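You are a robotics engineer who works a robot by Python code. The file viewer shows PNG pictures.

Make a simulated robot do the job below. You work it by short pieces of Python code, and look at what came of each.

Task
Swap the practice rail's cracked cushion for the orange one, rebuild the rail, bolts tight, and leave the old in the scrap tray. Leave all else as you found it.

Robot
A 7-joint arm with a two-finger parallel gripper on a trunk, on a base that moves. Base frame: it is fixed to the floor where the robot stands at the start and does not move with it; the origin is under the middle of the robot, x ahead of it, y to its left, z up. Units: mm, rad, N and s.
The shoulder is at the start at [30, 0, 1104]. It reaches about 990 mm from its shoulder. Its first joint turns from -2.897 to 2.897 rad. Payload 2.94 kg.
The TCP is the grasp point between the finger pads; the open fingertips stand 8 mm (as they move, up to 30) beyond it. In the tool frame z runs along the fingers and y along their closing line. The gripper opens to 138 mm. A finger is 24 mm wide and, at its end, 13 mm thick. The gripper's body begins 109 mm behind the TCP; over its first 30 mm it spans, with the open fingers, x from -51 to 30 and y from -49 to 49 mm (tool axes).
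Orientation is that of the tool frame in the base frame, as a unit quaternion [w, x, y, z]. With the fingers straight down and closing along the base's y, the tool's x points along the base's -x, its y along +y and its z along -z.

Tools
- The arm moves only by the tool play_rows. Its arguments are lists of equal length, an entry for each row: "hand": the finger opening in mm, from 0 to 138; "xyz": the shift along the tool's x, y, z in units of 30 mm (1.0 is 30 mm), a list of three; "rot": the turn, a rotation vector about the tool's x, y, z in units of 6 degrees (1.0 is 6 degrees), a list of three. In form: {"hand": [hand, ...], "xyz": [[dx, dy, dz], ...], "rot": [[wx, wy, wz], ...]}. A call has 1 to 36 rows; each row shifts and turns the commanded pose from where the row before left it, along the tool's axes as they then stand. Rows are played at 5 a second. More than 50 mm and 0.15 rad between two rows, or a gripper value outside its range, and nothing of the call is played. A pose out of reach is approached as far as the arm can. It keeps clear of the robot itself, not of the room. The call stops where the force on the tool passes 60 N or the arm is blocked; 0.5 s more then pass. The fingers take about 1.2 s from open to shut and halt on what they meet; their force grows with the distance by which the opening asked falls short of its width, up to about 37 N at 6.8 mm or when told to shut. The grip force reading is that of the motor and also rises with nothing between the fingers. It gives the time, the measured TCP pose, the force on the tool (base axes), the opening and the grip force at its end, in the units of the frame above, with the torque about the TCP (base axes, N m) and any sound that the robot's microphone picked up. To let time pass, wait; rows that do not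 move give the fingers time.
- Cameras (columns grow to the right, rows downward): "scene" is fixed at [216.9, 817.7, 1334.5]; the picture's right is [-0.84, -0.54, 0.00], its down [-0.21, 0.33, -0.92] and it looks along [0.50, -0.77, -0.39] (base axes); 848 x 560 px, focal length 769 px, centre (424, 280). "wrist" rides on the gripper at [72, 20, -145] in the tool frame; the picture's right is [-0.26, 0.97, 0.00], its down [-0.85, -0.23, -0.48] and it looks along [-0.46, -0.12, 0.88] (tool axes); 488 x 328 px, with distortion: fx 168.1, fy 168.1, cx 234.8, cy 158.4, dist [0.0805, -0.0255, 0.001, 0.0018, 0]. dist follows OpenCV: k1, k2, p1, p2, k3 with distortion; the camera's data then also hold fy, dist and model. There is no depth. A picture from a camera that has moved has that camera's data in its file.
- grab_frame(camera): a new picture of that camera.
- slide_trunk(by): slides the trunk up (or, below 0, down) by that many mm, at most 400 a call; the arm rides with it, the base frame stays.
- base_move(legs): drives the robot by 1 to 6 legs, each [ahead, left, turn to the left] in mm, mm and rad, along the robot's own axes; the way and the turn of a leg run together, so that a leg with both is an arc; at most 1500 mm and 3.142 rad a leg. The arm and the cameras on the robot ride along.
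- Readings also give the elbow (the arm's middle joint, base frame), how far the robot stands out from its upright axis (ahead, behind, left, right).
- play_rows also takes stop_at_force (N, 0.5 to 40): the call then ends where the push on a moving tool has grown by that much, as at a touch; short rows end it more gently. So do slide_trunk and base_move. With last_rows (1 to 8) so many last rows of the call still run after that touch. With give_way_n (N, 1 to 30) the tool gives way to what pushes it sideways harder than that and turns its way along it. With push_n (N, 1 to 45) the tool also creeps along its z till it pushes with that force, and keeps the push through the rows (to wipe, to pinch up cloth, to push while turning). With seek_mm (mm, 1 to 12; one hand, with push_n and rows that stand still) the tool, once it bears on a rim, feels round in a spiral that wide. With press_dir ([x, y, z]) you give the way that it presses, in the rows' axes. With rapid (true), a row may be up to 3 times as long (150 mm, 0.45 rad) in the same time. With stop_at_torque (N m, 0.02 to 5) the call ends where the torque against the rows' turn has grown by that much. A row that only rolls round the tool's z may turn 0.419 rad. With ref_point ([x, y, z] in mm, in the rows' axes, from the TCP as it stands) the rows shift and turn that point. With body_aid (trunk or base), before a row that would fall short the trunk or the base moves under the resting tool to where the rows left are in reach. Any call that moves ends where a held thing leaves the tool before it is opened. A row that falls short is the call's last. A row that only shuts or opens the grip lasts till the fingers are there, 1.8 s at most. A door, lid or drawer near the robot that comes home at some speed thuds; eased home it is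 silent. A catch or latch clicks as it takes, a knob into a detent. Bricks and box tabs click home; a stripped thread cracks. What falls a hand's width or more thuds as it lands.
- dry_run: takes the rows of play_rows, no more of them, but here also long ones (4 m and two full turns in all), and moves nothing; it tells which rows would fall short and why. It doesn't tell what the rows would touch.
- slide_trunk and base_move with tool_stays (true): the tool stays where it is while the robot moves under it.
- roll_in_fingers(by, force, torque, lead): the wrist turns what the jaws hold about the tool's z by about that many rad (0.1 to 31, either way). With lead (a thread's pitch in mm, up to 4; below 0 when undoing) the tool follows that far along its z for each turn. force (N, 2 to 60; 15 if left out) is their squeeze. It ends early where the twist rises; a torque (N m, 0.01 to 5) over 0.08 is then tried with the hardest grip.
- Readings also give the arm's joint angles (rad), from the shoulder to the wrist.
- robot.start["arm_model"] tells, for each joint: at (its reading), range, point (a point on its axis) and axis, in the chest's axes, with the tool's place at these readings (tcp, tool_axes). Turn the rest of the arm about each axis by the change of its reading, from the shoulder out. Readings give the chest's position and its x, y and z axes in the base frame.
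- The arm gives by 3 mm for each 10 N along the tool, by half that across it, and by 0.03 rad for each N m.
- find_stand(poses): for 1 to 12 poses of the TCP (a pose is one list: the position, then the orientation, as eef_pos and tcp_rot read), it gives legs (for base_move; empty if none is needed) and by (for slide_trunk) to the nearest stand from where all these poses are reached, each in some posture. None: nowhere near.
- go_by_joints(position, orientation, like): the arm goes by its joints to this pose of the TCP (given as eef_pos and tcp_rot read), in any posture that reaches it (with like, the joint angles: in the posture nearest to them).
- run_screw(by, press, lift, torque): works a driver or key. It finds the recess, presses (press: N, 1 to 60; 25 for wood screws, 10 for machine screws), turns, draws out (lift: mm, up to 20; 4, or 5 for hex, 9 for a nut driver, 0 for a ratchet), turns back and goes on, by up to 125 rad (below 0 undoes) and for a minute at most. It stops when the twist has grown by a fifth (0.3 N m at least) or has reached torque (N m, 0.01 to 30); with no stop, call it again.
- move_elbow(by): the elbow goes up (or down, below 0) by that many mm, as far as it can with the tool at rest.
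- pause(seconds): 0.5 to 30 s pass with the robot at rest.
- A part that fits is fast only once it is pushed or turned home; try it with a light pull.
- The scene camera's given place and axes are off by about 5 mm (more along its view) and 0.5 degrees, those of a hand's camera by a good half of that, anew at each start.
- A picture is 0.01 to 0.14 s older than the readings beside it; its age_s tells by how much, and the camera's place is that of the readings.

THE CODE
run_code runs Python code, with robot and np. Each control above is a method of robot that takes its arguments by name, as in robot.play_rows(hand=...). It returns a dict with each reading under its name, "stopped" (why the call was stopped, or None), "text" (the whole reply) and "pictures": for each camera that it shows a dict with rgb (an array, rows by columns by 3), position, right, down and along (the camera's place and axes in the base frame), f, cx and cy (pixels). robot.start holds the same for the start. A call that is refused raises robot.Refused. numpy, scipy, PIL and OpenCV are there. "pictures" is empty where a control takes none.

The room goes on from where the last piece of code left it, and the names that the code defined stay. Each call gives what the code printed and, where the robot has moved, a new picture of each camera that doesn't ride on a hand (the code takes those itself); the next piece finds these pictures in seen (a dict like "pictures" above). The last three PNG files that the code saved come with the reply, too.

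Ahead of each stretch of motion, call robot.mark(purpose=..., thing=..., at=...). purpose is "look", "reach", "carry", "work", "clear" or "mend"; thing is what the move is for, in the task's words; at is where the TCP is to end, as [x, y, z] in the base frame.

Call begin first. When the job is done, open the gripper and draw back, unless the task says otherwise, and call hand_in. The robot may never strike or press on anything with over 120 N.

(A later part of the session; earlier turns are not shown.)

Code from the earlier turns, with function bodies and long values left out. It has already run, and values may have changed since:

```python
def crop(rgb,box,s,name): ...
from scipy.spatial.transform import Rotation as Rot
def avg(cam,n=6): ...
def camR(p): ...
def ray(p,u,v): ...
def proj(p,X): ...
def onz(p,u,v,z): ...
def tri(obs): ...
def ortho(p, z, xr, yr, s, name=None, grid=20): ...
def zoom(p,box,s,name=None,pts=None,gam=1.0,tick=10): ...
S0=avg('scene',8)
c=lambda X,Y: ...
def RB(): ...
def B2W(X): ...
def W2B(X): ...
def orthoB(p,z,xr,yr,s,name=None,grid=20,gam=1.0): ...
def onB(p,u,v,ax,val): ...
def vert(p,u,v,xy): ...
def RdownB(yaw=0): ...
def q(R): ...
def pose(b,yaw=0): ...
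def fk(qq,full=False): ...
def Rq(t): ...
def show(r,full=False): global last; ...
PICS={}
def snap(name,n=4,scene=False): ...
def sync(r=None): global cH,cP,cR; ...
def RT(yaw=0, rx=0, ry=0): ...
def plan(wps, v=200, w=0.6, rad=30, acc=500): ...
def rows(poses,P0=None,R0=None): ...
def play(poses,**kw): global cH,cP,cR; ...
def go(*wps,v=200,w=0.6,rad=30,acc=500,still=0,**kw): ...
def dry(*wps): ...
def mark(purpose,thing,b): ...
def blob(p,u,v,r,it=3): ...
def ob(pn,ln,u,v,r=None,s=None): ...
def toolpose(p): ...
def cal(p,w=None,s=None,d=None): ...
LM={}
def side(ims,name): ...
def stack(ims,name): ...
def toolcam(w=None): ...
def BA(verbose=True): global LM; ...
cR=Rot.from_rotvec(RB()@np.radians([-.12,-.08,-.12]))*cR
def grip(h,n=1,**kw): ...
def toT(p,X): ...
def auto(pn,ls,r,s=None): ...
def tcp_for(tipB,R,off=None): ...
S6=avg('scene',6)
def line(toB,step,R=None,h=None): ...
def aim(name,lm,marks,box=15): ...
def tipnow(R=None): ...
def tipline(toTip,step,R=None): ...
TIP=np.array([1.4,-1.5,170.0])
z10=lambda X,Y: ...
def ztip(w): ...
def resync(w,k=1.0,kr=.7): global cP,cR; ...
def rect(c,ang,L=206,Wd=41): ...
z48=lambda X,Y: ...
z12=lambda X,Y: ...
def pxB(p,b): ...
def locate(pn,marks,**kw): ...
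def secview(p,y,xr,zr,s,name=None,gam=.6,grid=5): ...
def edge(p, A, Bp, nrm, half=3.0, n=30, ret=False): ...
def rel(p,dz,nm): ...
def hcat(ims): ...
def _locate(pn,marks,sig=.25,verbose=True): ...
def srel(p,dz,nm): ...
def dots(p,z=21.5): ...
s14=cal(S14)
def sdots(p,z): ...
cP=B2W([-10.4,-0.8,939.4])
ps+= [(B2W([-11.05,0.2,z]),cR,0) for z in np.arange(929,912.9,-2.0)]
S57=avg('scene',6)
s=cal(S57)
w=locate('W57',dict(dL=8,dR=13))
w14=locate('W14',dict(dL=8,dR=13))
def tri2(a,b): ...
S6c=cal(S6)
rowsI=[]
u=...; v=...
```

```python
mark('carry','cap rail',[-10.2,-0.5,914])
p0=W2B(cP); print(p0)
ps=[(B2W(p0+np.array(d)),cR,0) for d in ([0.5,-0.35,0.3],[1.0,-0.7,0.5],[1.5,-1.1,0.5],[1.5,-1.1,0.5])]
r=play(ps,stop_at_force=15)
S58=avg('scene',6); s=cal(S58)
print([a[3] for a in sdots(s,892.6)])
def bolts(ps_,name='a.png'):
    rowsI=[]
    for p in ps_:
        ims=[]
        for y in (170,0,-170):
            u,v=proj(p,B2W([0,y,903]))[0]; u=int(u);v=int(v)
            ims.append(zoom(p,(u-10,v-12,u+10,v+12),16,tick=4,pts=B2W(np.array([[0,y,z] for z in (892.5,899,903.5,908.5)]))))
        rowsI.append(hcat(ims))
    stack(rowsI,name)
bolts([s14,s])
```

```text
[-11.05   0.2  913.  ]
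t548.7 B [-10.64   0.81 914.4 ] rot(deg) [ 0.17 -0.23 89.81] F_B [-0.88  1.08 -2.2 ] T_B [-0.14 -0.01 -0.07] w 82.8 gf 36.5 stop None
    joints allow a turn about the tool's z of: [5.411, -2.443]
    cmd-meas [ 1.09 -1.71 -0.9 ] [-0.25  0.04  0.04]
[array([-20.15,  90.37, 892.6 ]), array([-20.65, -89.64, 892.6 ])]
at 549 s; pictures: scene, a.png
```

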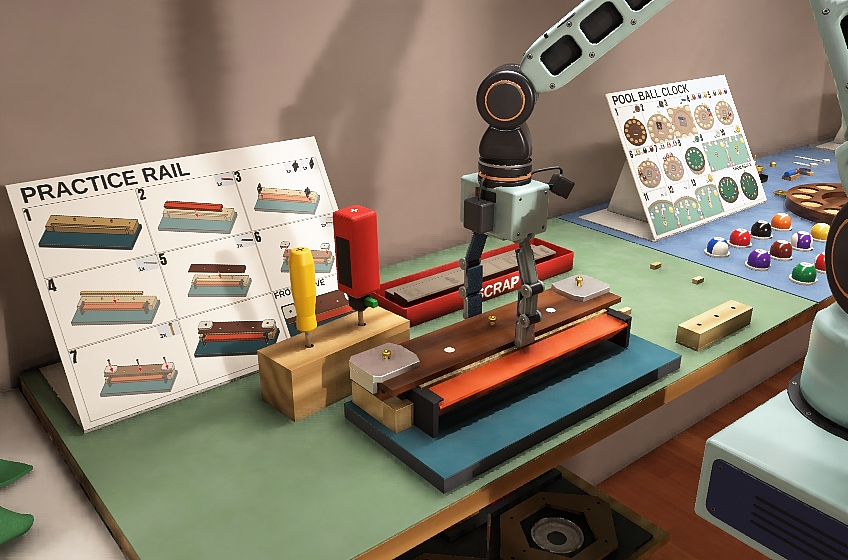

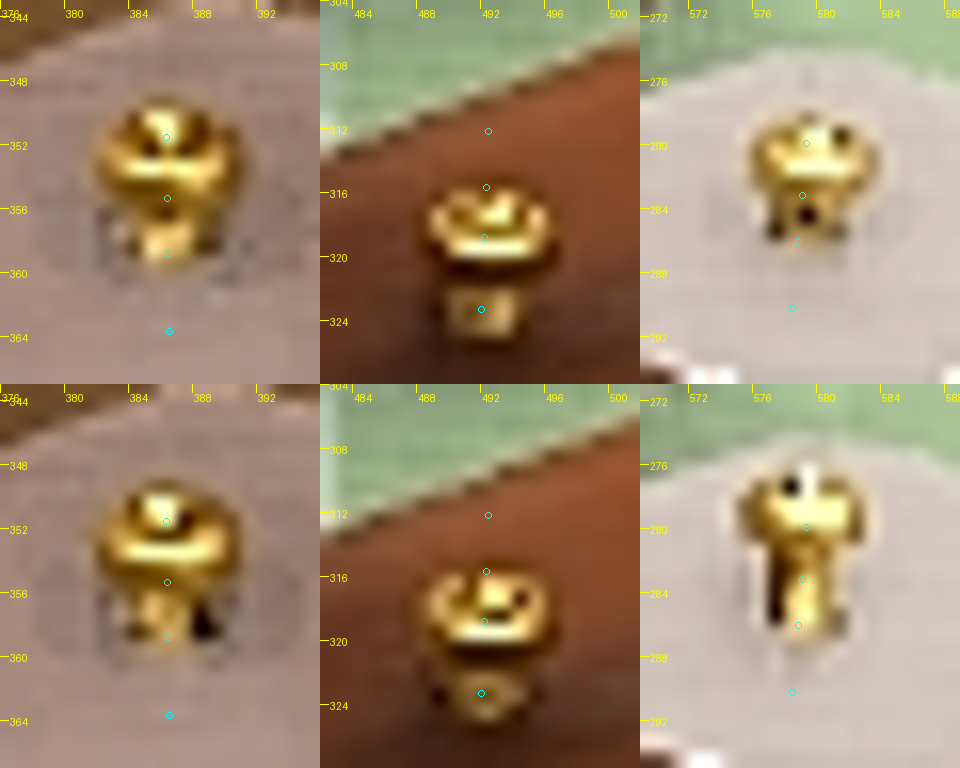

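```python
p0=W2B(cP); R0=cR
def yawR(R,deg): return Rot.from_rotvec([0,0,np.radians(deg)])*R
ps=[(B2W(p0+np.array(d)),yawR(R0,a),0) for d,a in (([0.3,0,0],0.2),([0.6,0,0],0.4),([0.8,0,0],0.6),([0.8,0,0],0.6))]
r=play(ps,stop_at_force=15)
S59=avg('scene',6); s=cal(S59)
print([a[3] for a in sdots(s,892.6)])
bolts([s14,s])
```

```text
t549.9 B [-10.86   0.22 914.5 ] rot(deg) [ 0.17 -0.23 89.97] F_B [-0.78  0.8  -1.8 ] T_B [-0.42 -0.06 -0.22] w 82.8 gf 36.9 stop None
    joints allow a turn about the tool's z of: [5.411, -2.443]
    cmd-meas [ 2.11 -1.12 -1.  ] [-0.25  0.04  0.48]
[array([-20.19,  90.36, 892.6 ]), array([-20.15, -89.36, 892.6 ])]
at 550 s; pictures: scene, a.png
```

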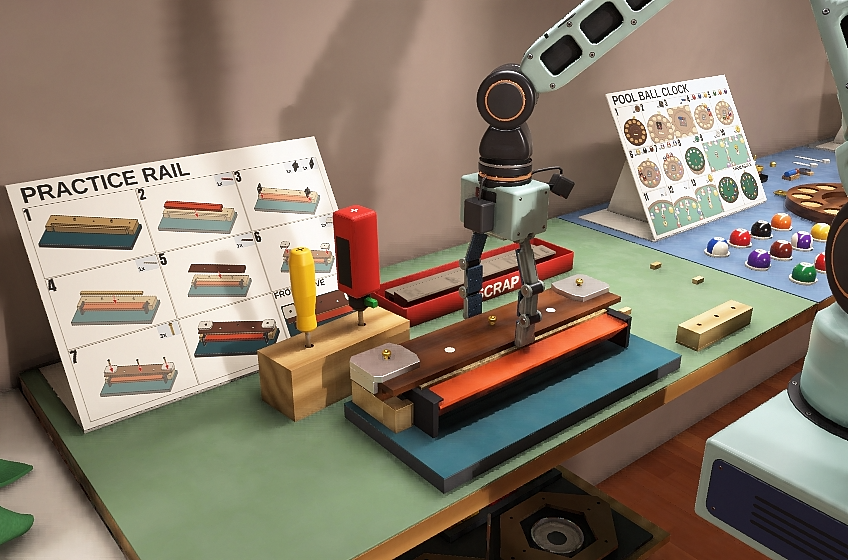

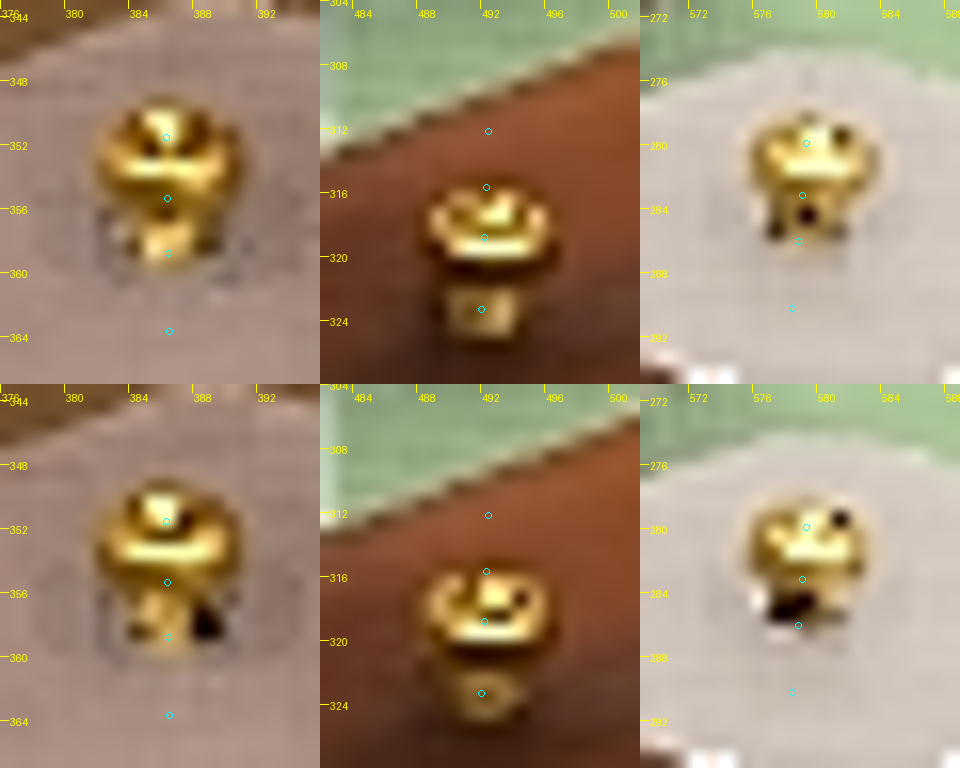

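```python
mark('clear','cap rail',[-11,0,960])
Rr=yawR(R0,0.05)
ps=[(B2W([-10.0,-0.4,913.8]),Rr,0),(B2W([-10.4,-0.1,914.0]),Rr,97)]
r=play(ps)
mark('reach','electric driver',[110.7,128.3,994.7])
r=go(([-10.5,0,975],Rr,97),([25,40,1098],RT(45,0,0),80),([110.5,128.3,1098],RT(5,0,0),66),([110.5,128.3,1085],RT(5,0,0),66),v=220,w=0.9)
S60=avg('scene',6); s=cal(S60); W=snap('W60',6)
print([a[3] for a in sdots(s,892.6)])
bolts([s14,s],'b.png')
w=locate('W60',dict(dL=6,dR=5))
side([zoom(w,(120,40,360,280),3,pts=[LM['ec'],LM['hole'],LM['yc']]),zoom(s,(300,110,440,350),3,pts=[LM['ec'],LM['hole'],LM['yc']])],'a.png')
```

```text
t550.7 B [-11.81   0.22 913.9 ] rot(deg) [ 0.04 -0.25 89.97] F_B [0.73 0.34 0.3 ] T_B [-0.02 -0.03  0.  ] w 97.4 gf 0.0 stop None
    joints allow a turn about the tool's z of: [5.411, -2.443]
    cmd-meas [ 1.41 -0.32  0.1 ] [-0.19  0.13 -0.07]
Traceback (most recent call last):
  File "code92", line 7, in <module>
    r=go(([-10.5,0,975],Rr,97),([25,40,1098],RT(45,0,0),80),([110.5,128.3,1098],RT(5,0,0),66),([110.5,128.3,1085],RT(5,0,0),66),v=220,w=0.9)
  File "code8", line 48, in go
    ps=plan(wps,v,w,rad,acc); return play(ps+[ps[-1]]*still,**kw)
                                     ~~~~^^^^^^^^^^^^^^^^^^^^^^^^
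  File "code8", line 40, in play
    ch=poses[i:i+36]; r=robot.play_rows(**rows(ch),**kw); show(r)
                        ~~~~~~~~~~~~~~~^^^^^^^^^^^^^^^^^
Refused: row 4 steps farther than a row can; nothing moved
at 551 s; pictures: scene
```

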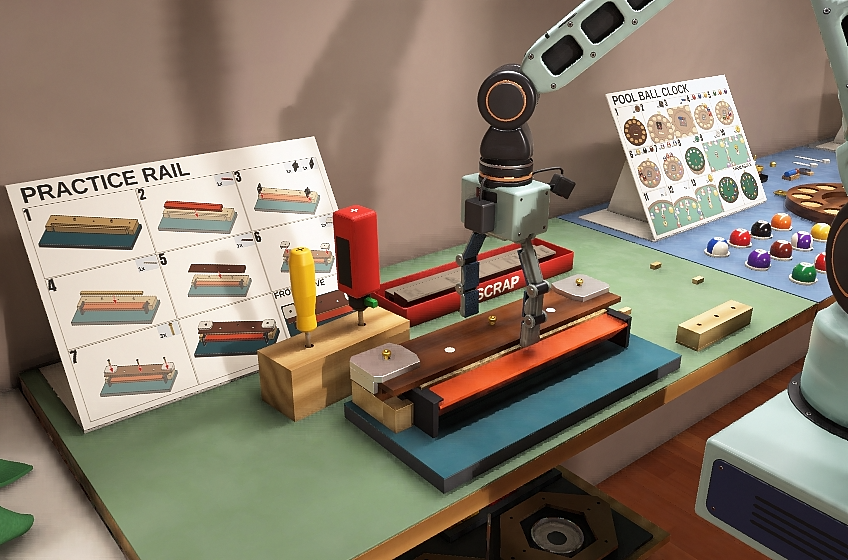

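```python
r=go(([-10.5,0,975],Rr,97),([25,40,1098],RT(45,0,0),80),([110.5,128.3,1098],RT(5,0,0),66),([110.5,128.3,1085],RT(5,0,0),66),v=200,w=0.68)
S60=avg('scene',6); s=cal(S60); W=snap('W60',6)
print([a[3] for a in sdots(s,892.6)])
bolts([s14,s],'b.png')
w=locate('W60',dict(dL=6,dR=5))
side([zoom(w,(120,40,360,280),3,pts=[LM['ec'],LM['hole'],LM['yc']]),zoom(s,(300,110,440,350),3,pts=[LM['ec'],LM['hole'],LM['yc']])],'a.png')
```

```text
t554.1 B [ 110.07  128.22 1087.4 ] rot(deg) [ 0.13 -0.1   4.74] F_B [-0.19 -0.06 -0.2 ] T_B [0.01 0.01 0.01] w 66.0 gf 0.1 stop None
    joints allow a turn about the tool's z of: [2.793, -3.84]
    cmd-meas [ 0.43  0.08 -2.4 ] [-0.14  0.09  0.26]
[array([-20.35,  90.48, 892.6 ]), array([-20.12, -89.38, 892.6 ])]
W60 tcp [ 109.95  128.49 1086.3 ] d [-0.18  0.37 -0.26] [ 0.01 -0.   -0.  ] res [0.05 0.07]
at 554 s; pictures: scene, b.png, a.png
```

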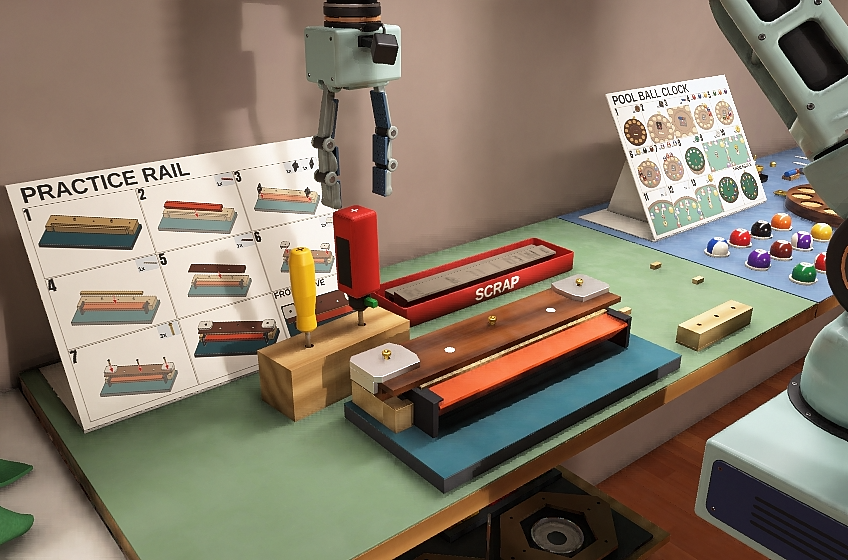

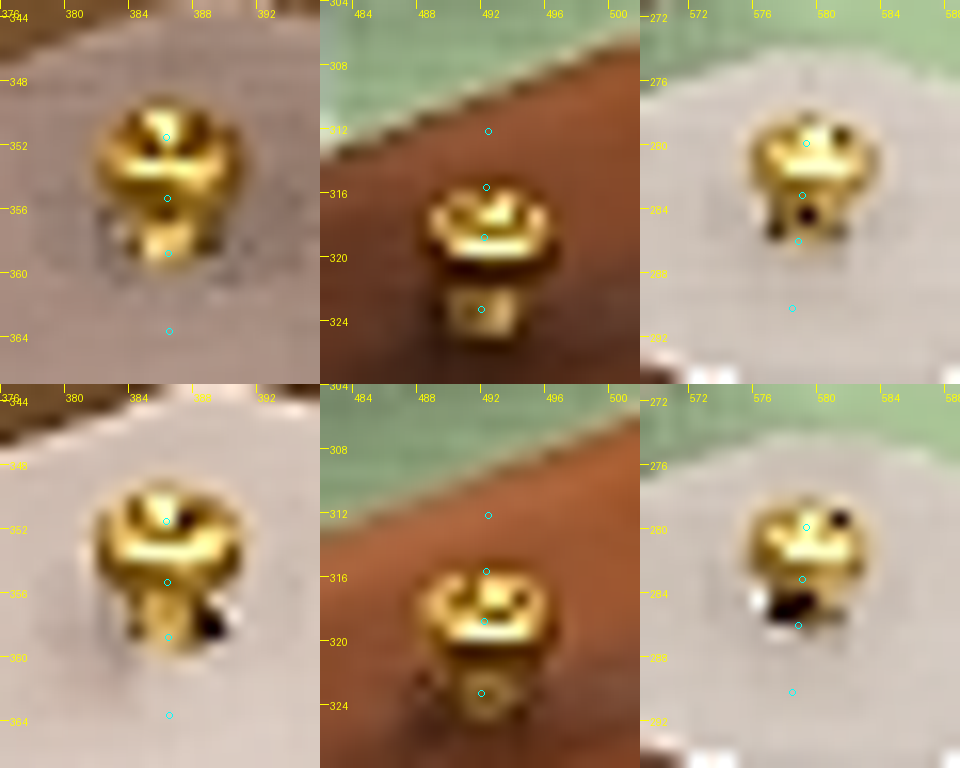

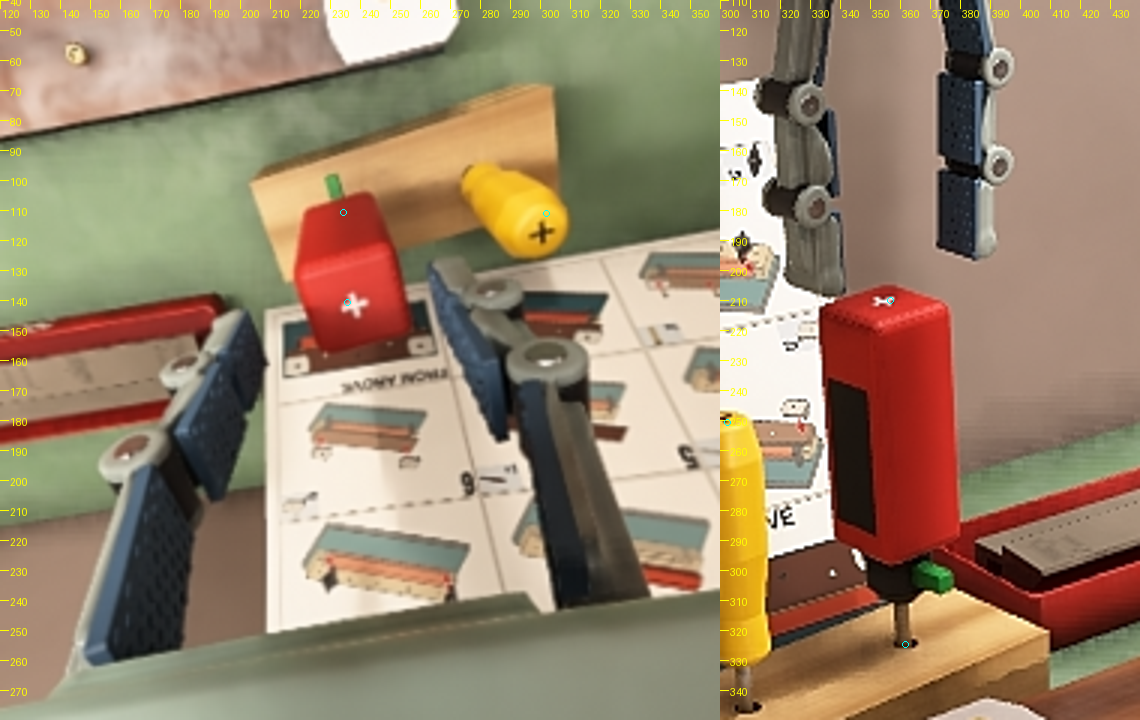

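```python
uvw=blob(w,238.3,141.4,6); uvs=blob(s,354.3,210,4.5)
print(uvw,uvs,tri2(ray(w,*uvw),ray(s,*uvs)))
resync(w)
r=go(([110.7,128.8,994.7],RT(5,0,0),62),v=120,stop_at_force=None) if False else go(([110.7,128.8,994.7],RT(5,0,0),62),v=120)
r=grip(0,1)
W=snap('W61',6); w=cal(W); S61=avg('scene',4); s=cal(S61)
side([zoom(w,(120,40,360,280),3),zoom(s,(300,110,440,350),3,pts=[LM['ec'],LM['hole'],LM['yc']])],'a.png')
```

```text
(np.float64(238.16), np.float64(141.81)) (np.float64(354.5), np.float64(210.35)) (array([ 112.4 ,  132.53, 1044.03]), array([ 112.29,  132.4 , 1043.99]))
t555.7 B [109.18 127.09 994.7 ] rot(deg) [ 0.02 -0.11  4.85] F_B [-0.28  0.22  0.2 ] T_B [-0.03  0.01 -0.01] w 62.8 gf 0.1 stop None
    joints allow a turn about the tool's z of: [2.793, -3.84]
    cmd-meas [1.52 1.71 0.  ] [-0.02  0.11  0.15]
t557.0 B [110.73 127.48 995.9 ] rot(deg) [ 0.02 -0.11  4.85] F_B [-0.66  0.42 -0.2 ] T_B [ 0.1  -0.06 -0.01] w 42.1 gf 36.6 stop None
    mean force: [0.41, 0.35, 0.07]
    joints allow a turn about the tool's z of: [2.793, -3.84]
    cmd-meas [-0.03  1.32 -1.2 ] [-0.02  0.11  0.15]
at 557 s; pictures: scene, a.png
```

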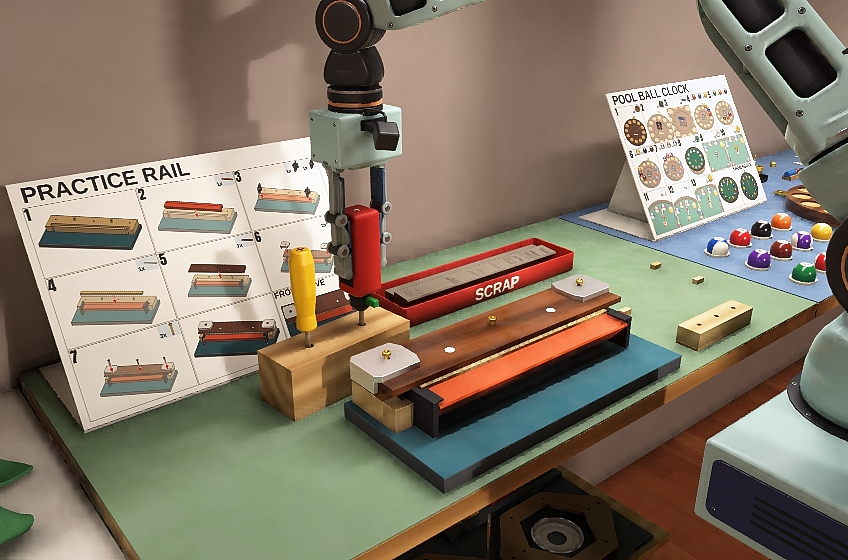

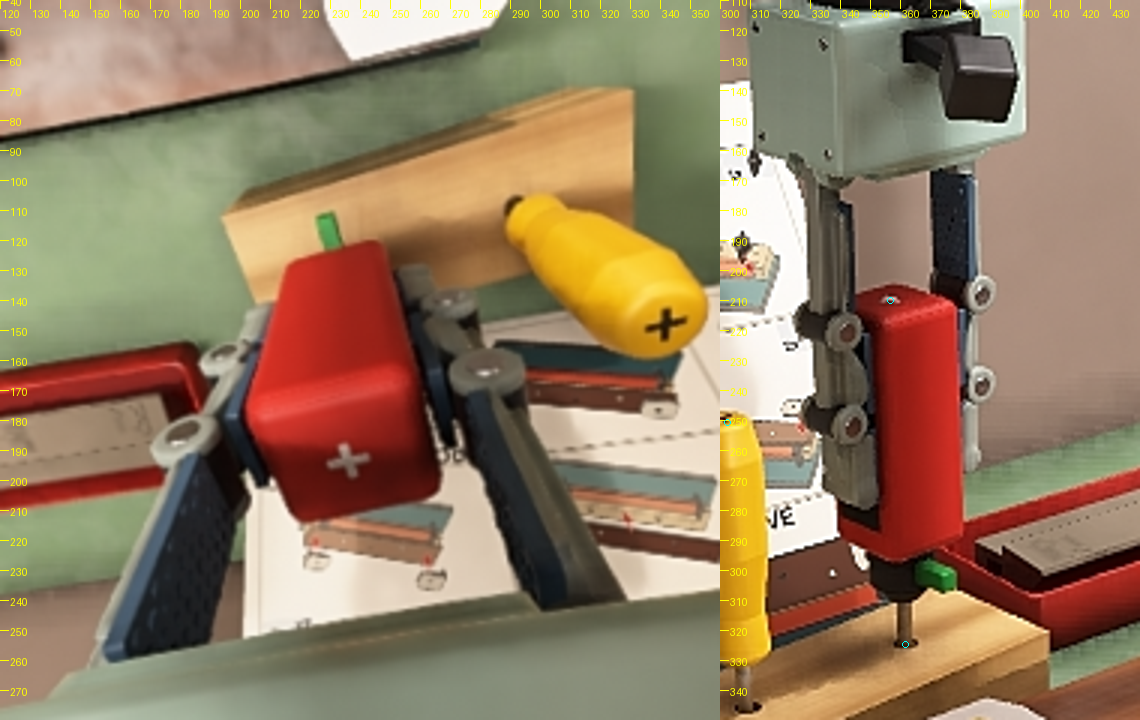

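```python
wp=[([110.5,128.6,1085],RT(5,0,0),0),([-100,188,1102],RT(90,0,0),0),([-214,205,1060],RT(140,0,0),0),([-210,205,935],RT(180,0,0),0),([-204,205,881],RT(180,0,0),0)]
ps=plan(wp,200,0.68,25,500); print(len(ps))
for p in ps: print(np.round(W2B(p[0]),1), np.round(np.degrees((RdownB(0).inv()*p[1]).as_rotvec()),1))
```

```text
29
[ 110.7  128.8 1004.1] [ 0.  0. -5.]
[ 110.6  128.7 1032.2] [ 0.  0. -5.]
[ 110.   128.8 1069.7] [ 0.  0. -5.]
[  98.6  131.9 1086. ] [ 0.   0.  -9.8]
[  80.   137.2 1087.5] [  0.    0.  -17.3]
[  61.3  142.5 1089. ] [  0.    0.  -24.9]
[  42.6  147.8 1090.5] [  0.    0.  -32.4]
[  23.9  153.  1092. ] [  0.   0. -40.]
[   5.2  158.3 1093.5] [  0.    0.  -47.5]
[ -13.5  163.6 1095. ] [  0.    0.  -55.1]
[ -32.1  168.8 1096.5] [  0.    0.  -62.6]
[ -50.8  174.1 1098. ] [  0.    0.  -70.1]
[ -69.5  179.4 1099.5] [  0.    0.  -77.7]
[ -88.2  184.7 1101. ] [  0.    0.  -85.2]
[-106.3  188.9 1099.4] [  0.    0.  -92.8]
[-123.5  191.5 1093.3] [   0.     0.  -100.3]
[-140.7  194.1 1087. ] [   0.     0.  -107.9]
[-157.9  196.6 1080.7] [   0.     0.  -115.4]
[-175.1  199.2 1074.3] [   0.     0.  -122.9]
[-192.3  201.8 1068. ] [   0.     0.  -130.5]
[-208.5  204.2 1060.7] [   0.    0. -138.]
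[-213.4  205.  1042.6] [   0.     0.  -145.6]
[-212.7  205.  1019. ] [   0.     0.  -153.1]
[-211.9  205.   995.4] [   0.     0.  -160.7]
[-211.2  205.   971.9] [   0.     0.  -168.2]
[-210.4  205.   948.3] [   0.     0.  -175.7]
[-208.1  205.   918. ] [   0.    0. -180.]
[-205.   205.   890.3] [   0.    0. -180.]
[-204.  205.  881.] [   0.    0. -180.]
at 557 s; pictures: none, as the robot has not moved
```

```python
d=robot.dry_run(**rows(ps+[(B2W([-186,205,881]),RT(180,0,0),0)])); print(d['text'])
```

```text
every row is in reach
at 557 s; pictures: scene
```

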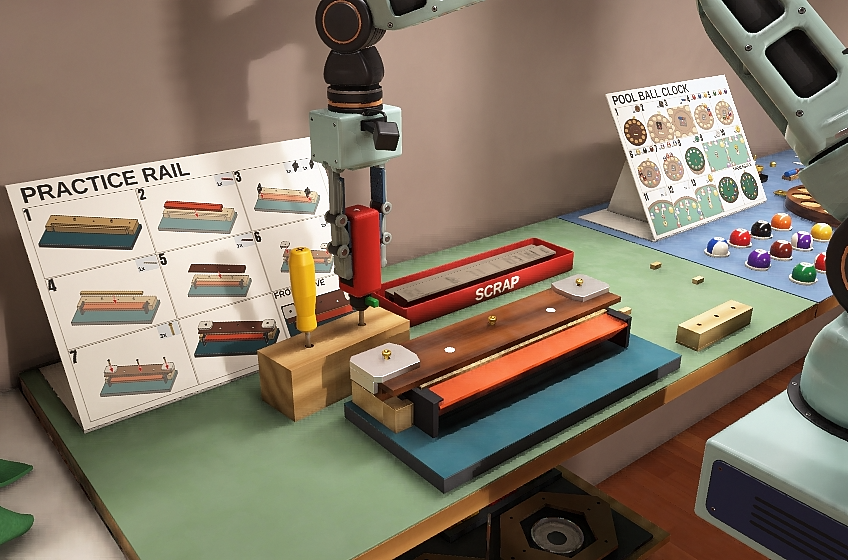

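```python
mark('carry','electric driver',[-204,205,881])
r=play(ps)
W=snap('W62',6); w=cal(W); S62=avg('scene',4); s=cal(S62)
u,v=proj(s,B2W([-190,205,820]))[0]; u=int(u);v=int(v); print(u,v)
side([zoom(w,(170,60,310,220),4.5),zoom(s,(u-70,v-90,u+70,min(v+90,560)),4,pts=[w['P']+w['R']@TIP])],'a.png')
```

```text
t563.2 B [-206.21  205.72  879.  ] rot(deg) [  0.53   0.08 179.65] F_B [-0.06  0.19 -2.2 ] T_B [-0.01 -0.03 -0.02] w 42.1 gf 36.5 stop None
    joints allow a turn about the tool's z of: [6.109, -1.745]
    cmd-meas [ 2.21 -0.72  2.  ] [ 0.05 -0.34  0.35]
473 510
at 563 s; pictures: scene, a.png
```

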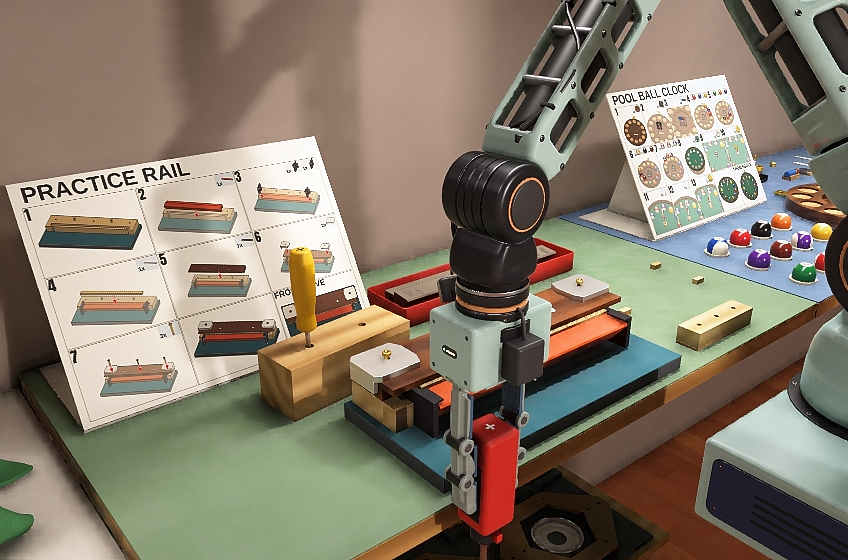

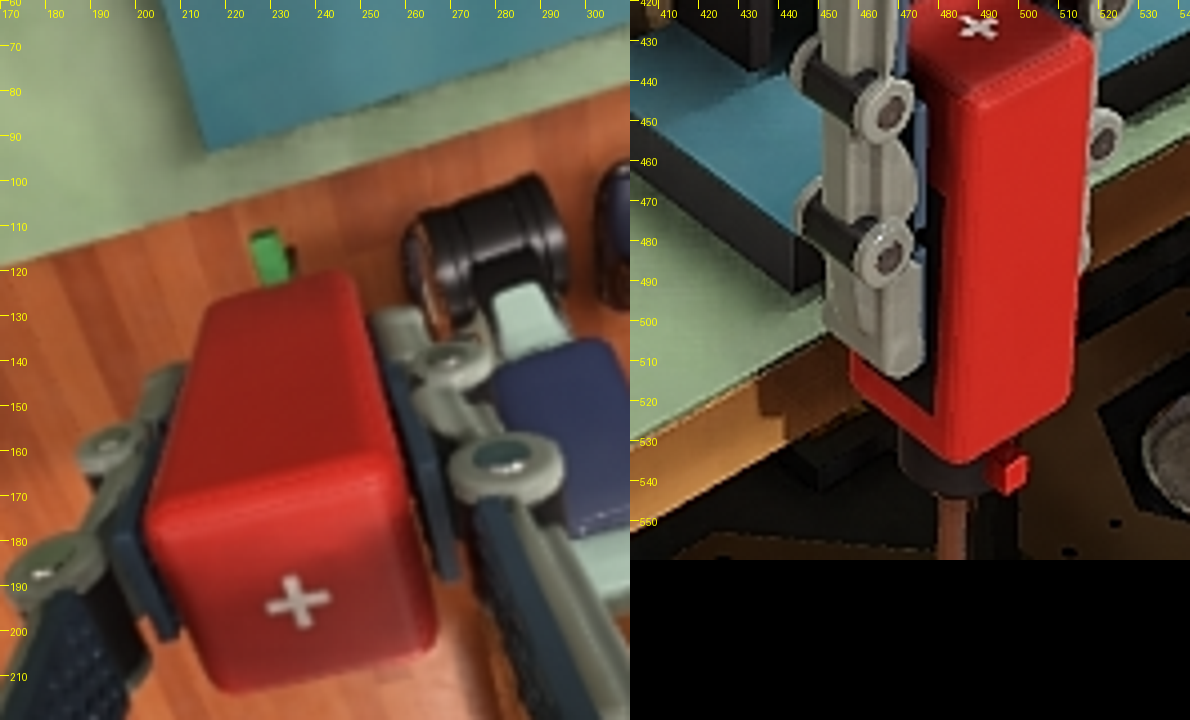

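```python
zt=W2B(w['P'])[2]
for dz in (74,78,82): print(dz,onB(w,228,111.3,2,zt-dz))
print('edge',edge(w,[-167,170,818.8],[-167,260,818.8],[1,0,0],half=4), W2B(w['P']))
print('top cross',blob(w,236.3,193.7,9))
for k in ('W4','W5','W6','W7','W8','W9','W10','W11','W12'):
    p=PICS[k]; print(k,W2B(cal(p)['P']),blob(p,236.3,193.7,9))
side([zoom(PICS[k],(215,100,255,135),10,tick=5) for k in ('W62','W9','W4')],'a.png')
```

```text
74 [-177.59  206.41  805.9 ]
78 [-178.42  206.8   801.9 ]
82 [-179.25  207.19  797.9 ]
edge [-165.94 -165.95    0.07] [-205.48  205.49  879.9 ]
top cross (np.float64(236.22), np.float64(193.57))
W4 [110.63 128.61 994.8 ] (np.float64(242.26), np.float64(189.06))
W5 [ 110.95  127.35 1070.46] (np.float64(234.83), np.float64(187.4))
W6 [   1.23  171.27 1082.71] (np.float64(235.77), np.float64(189.45))
W7 [  -0.18  170.   1071.99] (np.float64(236.58), np.float64(190.31))
W8 [   1.14  170.86 1080.81] (np.float64(235.98), np.float64(190.43))
W9 [  -4.18  168.68 1078.1 ] (np.float64(236.12), np.float64(190.96))
W10 [   0.39    0.9  1071.11] (np.float64(236.09), np.float64(190.91))
W11 [   1.14 -168.48 1080.35] (np.float64(235.92), np.float64(190.94))
W12 [ 110.37  129.1  1064.11] (np.float64(235.57), np.float64(190.17))
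at 563 s; pictures: a.png
```

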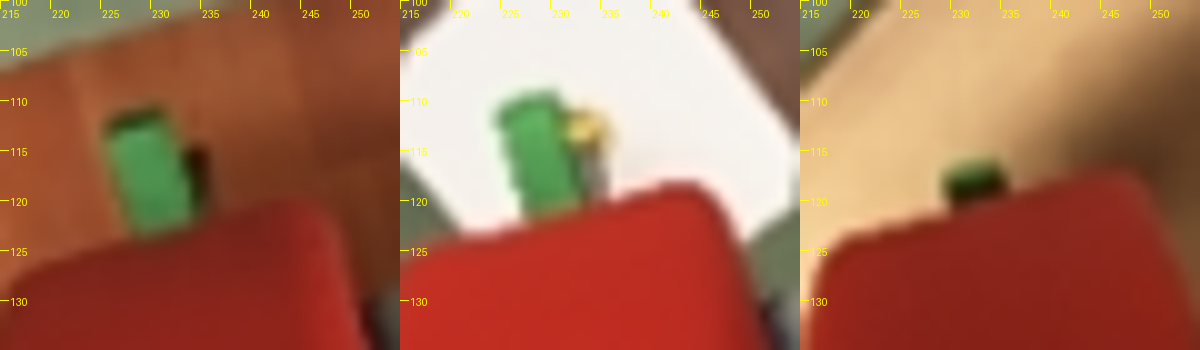

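```python
p0=W2B(cP); mark('work','electric driver',[-184,205,881])
ps=[(B2W(p0+[d,0,1]),cR,0) for d in [3,6,9]+list(np.arange(10.5,21.5,1.2))]
r=play(ps,stop_at_force=6)
W=snap('W63',6); w=cal(W); S63=avg('scene',4); s=cal(S63)
side([zoom(w,(200,85,270,145),8,tick=5),zoom(s,(440,480,530,560),6)],'a.png')
```

```text
t566.2 B [-186.42  204.03  881.5 ] rot(deg) [  0.53   0.08 179.76] F_B [-3.29  0.41 -3.8 ] T_B [-0.02  0.25  0.01] w 42.1 gf 36.5 stop None
    joints allow a turn about the tool's z of: [6.283, -1.745]
    heard: click
    cmd-meas [3.72 0.97 0.5 ] [ 0.05 -0.34  0.24]
at 566 s; pictures: scene, a.png
```

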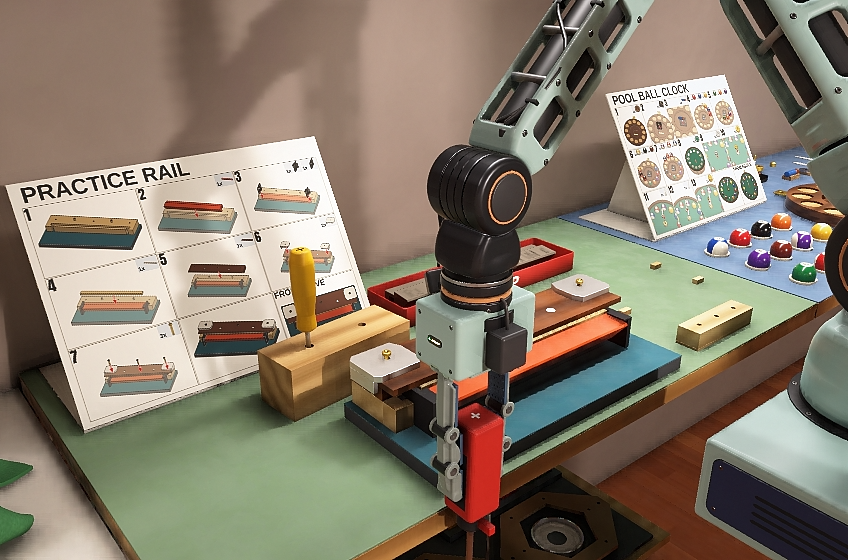

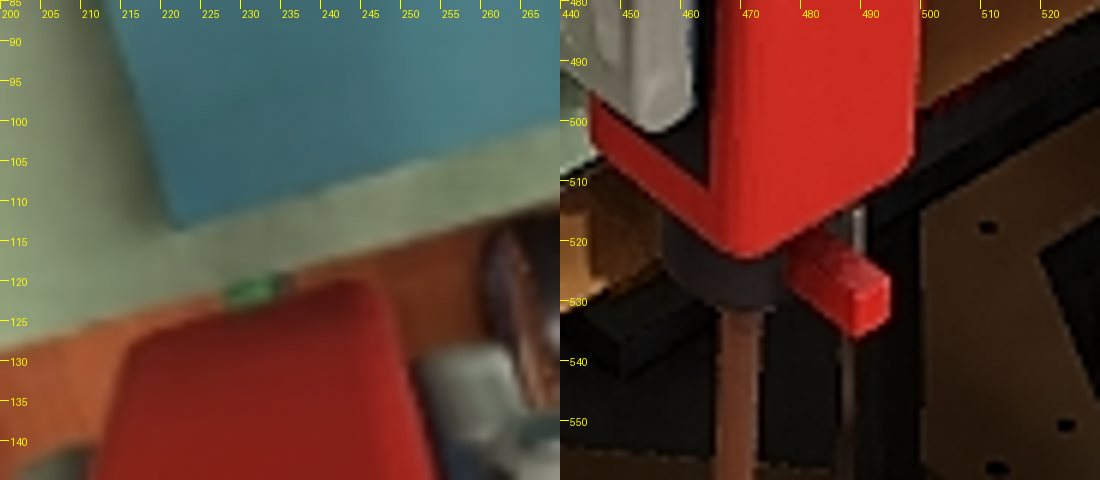

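```python
print(TIP)
R0d=RT(3,0,0)
TIP=np.array([0.6,-1.5,170.])
tgt=tcp_for([0,170,916.5],R0d); print(tgt)
mark('carry','electric driver to the left bolt',tgt)
r=go(([-210,205,884],RT(180,0,0),0),([-212,205,960],RT(160,0,0),0),([-205,203,1075],RT(105,0,0),0),([-90,185,1108],RT(45,0,0),0),(tgt+[0,0,18],R0d,0),(tgt,R0d,0),v=200,w=0.68,rad=20)
LM['bL']=B2W([0.1,170,907.5])
w,s=aim('W64',LM['bL'],dict(dL=6,dR=5))
```

```text
[  1.4  -1.5 170. ]
[   0.52  171.53 1086.5 ]
t572.2 B [   0.57  170.64 1086.5 ] rot(deg) [-0.1  -0.13  3.13] F_B [ 0.7   0.44 -3.2 ] T_B [ 0.    0.03 -0.02] w 42.1 gf 36.6 stop None
    joints allow a turn about the tool's z of: [2.443, -4.189]
    cmd-meas [-0.05  0.89  0.  ] [ 0.09  0.13 -0.13]
W64 tcp [   0.37  170.47 1086.46] d [ 0.04 -0.04  0.15] [-0.  0. -0.] res [0.07 0.06]
tip [  0.15 168.94 916.46] target [  0.1 170.  907.5]
at 572 s; pictures: scene, a.png
```

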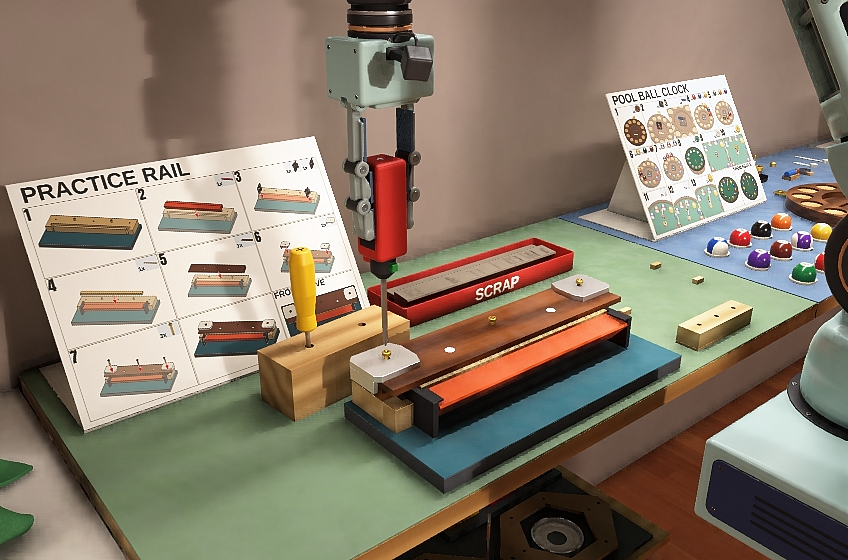

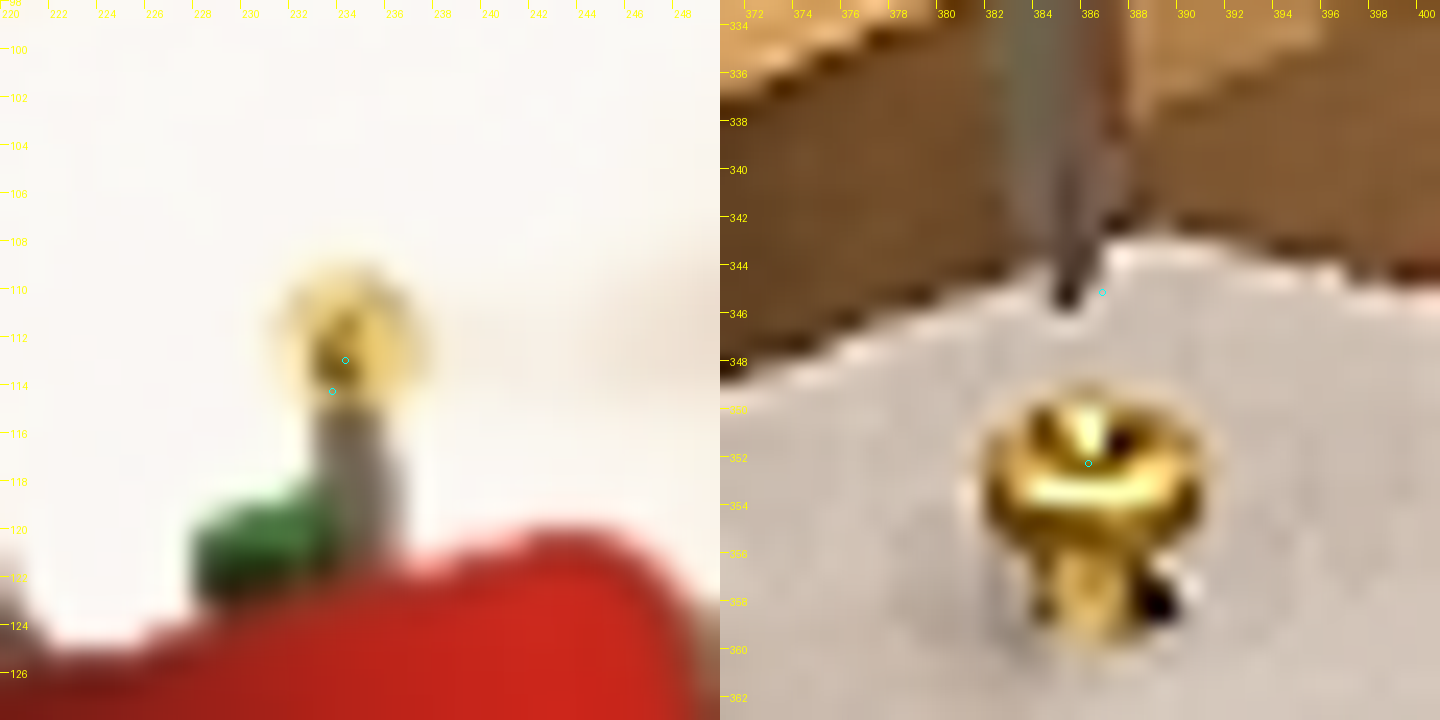

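```python
a,b=tri2(ray(w,234.25,114.9),ray(s,385.4,346.0)); print(a,b)
tipB=(a+b)/2; T=w['R'].T@(B2W(tipB)-w['P']); print('TIP',T)
print('bolt',tri2(ray(w,*blob(w,234.4,112.3,4)),ray(s,386.4,352.6)))
```

```text
[  1.71 169.39 914.85] [  2.03 169.79 914.9 ]
TIP [ -1.15  -0.95 171.59]
bolt (array([  1.73, 170.06, 906.6 ]), array([  1.06, 169.24, 906.49]))
at 572 s; pictures: none, as the robot has not moved
```

```python
TIP=np.array([-0.9,-1.0,171.3])
mark('work','left bolt',W2B(cP)-[0,0,14])
r=robot.run_screw(by=60,press=14,lift=4); show(r,True); sync(r)
w,s=aim('W65',LM['bL'],dict(dL=6,dR=5))
bolts([cal(S0),s],'b.png')
```

```text
t599.9 B [   3.74  170.92 1073.8 ] rot(deg) [-0.08  1.26  3.  ] F_B [ 1.84  0.17 -3.  ] T_B [-0.03 -0.02  0.  ] w 42.1 gf 36.6 stop it turns freely and follows no thread
    time: 599.9
    eef_pos: [687.2, 174.9, 1073.8]
    tcp_rot: [-0.011, 0.13, 0.991, 0.001]
    force: [1.8, -0.4, -3.0]
    wrist_torque: [-0.03, -0.01, 0.0]
    width: 42.1
    gripper_force: 36.6
    joint angles: [0.119, 0.475, 0.831, 1.543, -0.346, 1.302, 0.696]
    elbow: [375.9, 38.1, 1416.9]
    trunk travel left (down, up): [-325.0, 129.0]
    robot x, y, heading: [167.8, 101.9, -0.32]
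    stands out: [526.0, 283.0, 283.0, 283.0]
    chest position: [169.6, 103.4, 1105.4]
    chest axes: [[0.9488, -0.316, -0.0003], [0.316, 0.9488, -0.0001], [0.0003, 0.0, 1.0]]
    turned: 0.0
    stopped: it turns freely and follows no thread
W65 tcp [   3.38  170.93 1073.32] d [-0.42  0.08 -0.03] [ 0.    0.   -0.01] res [0.05 0.12]
tip [  0.62 169.53 902.04] target [  0.1 170.  907.5]
at 600 s; pictures: scene, a.png, b.png
```

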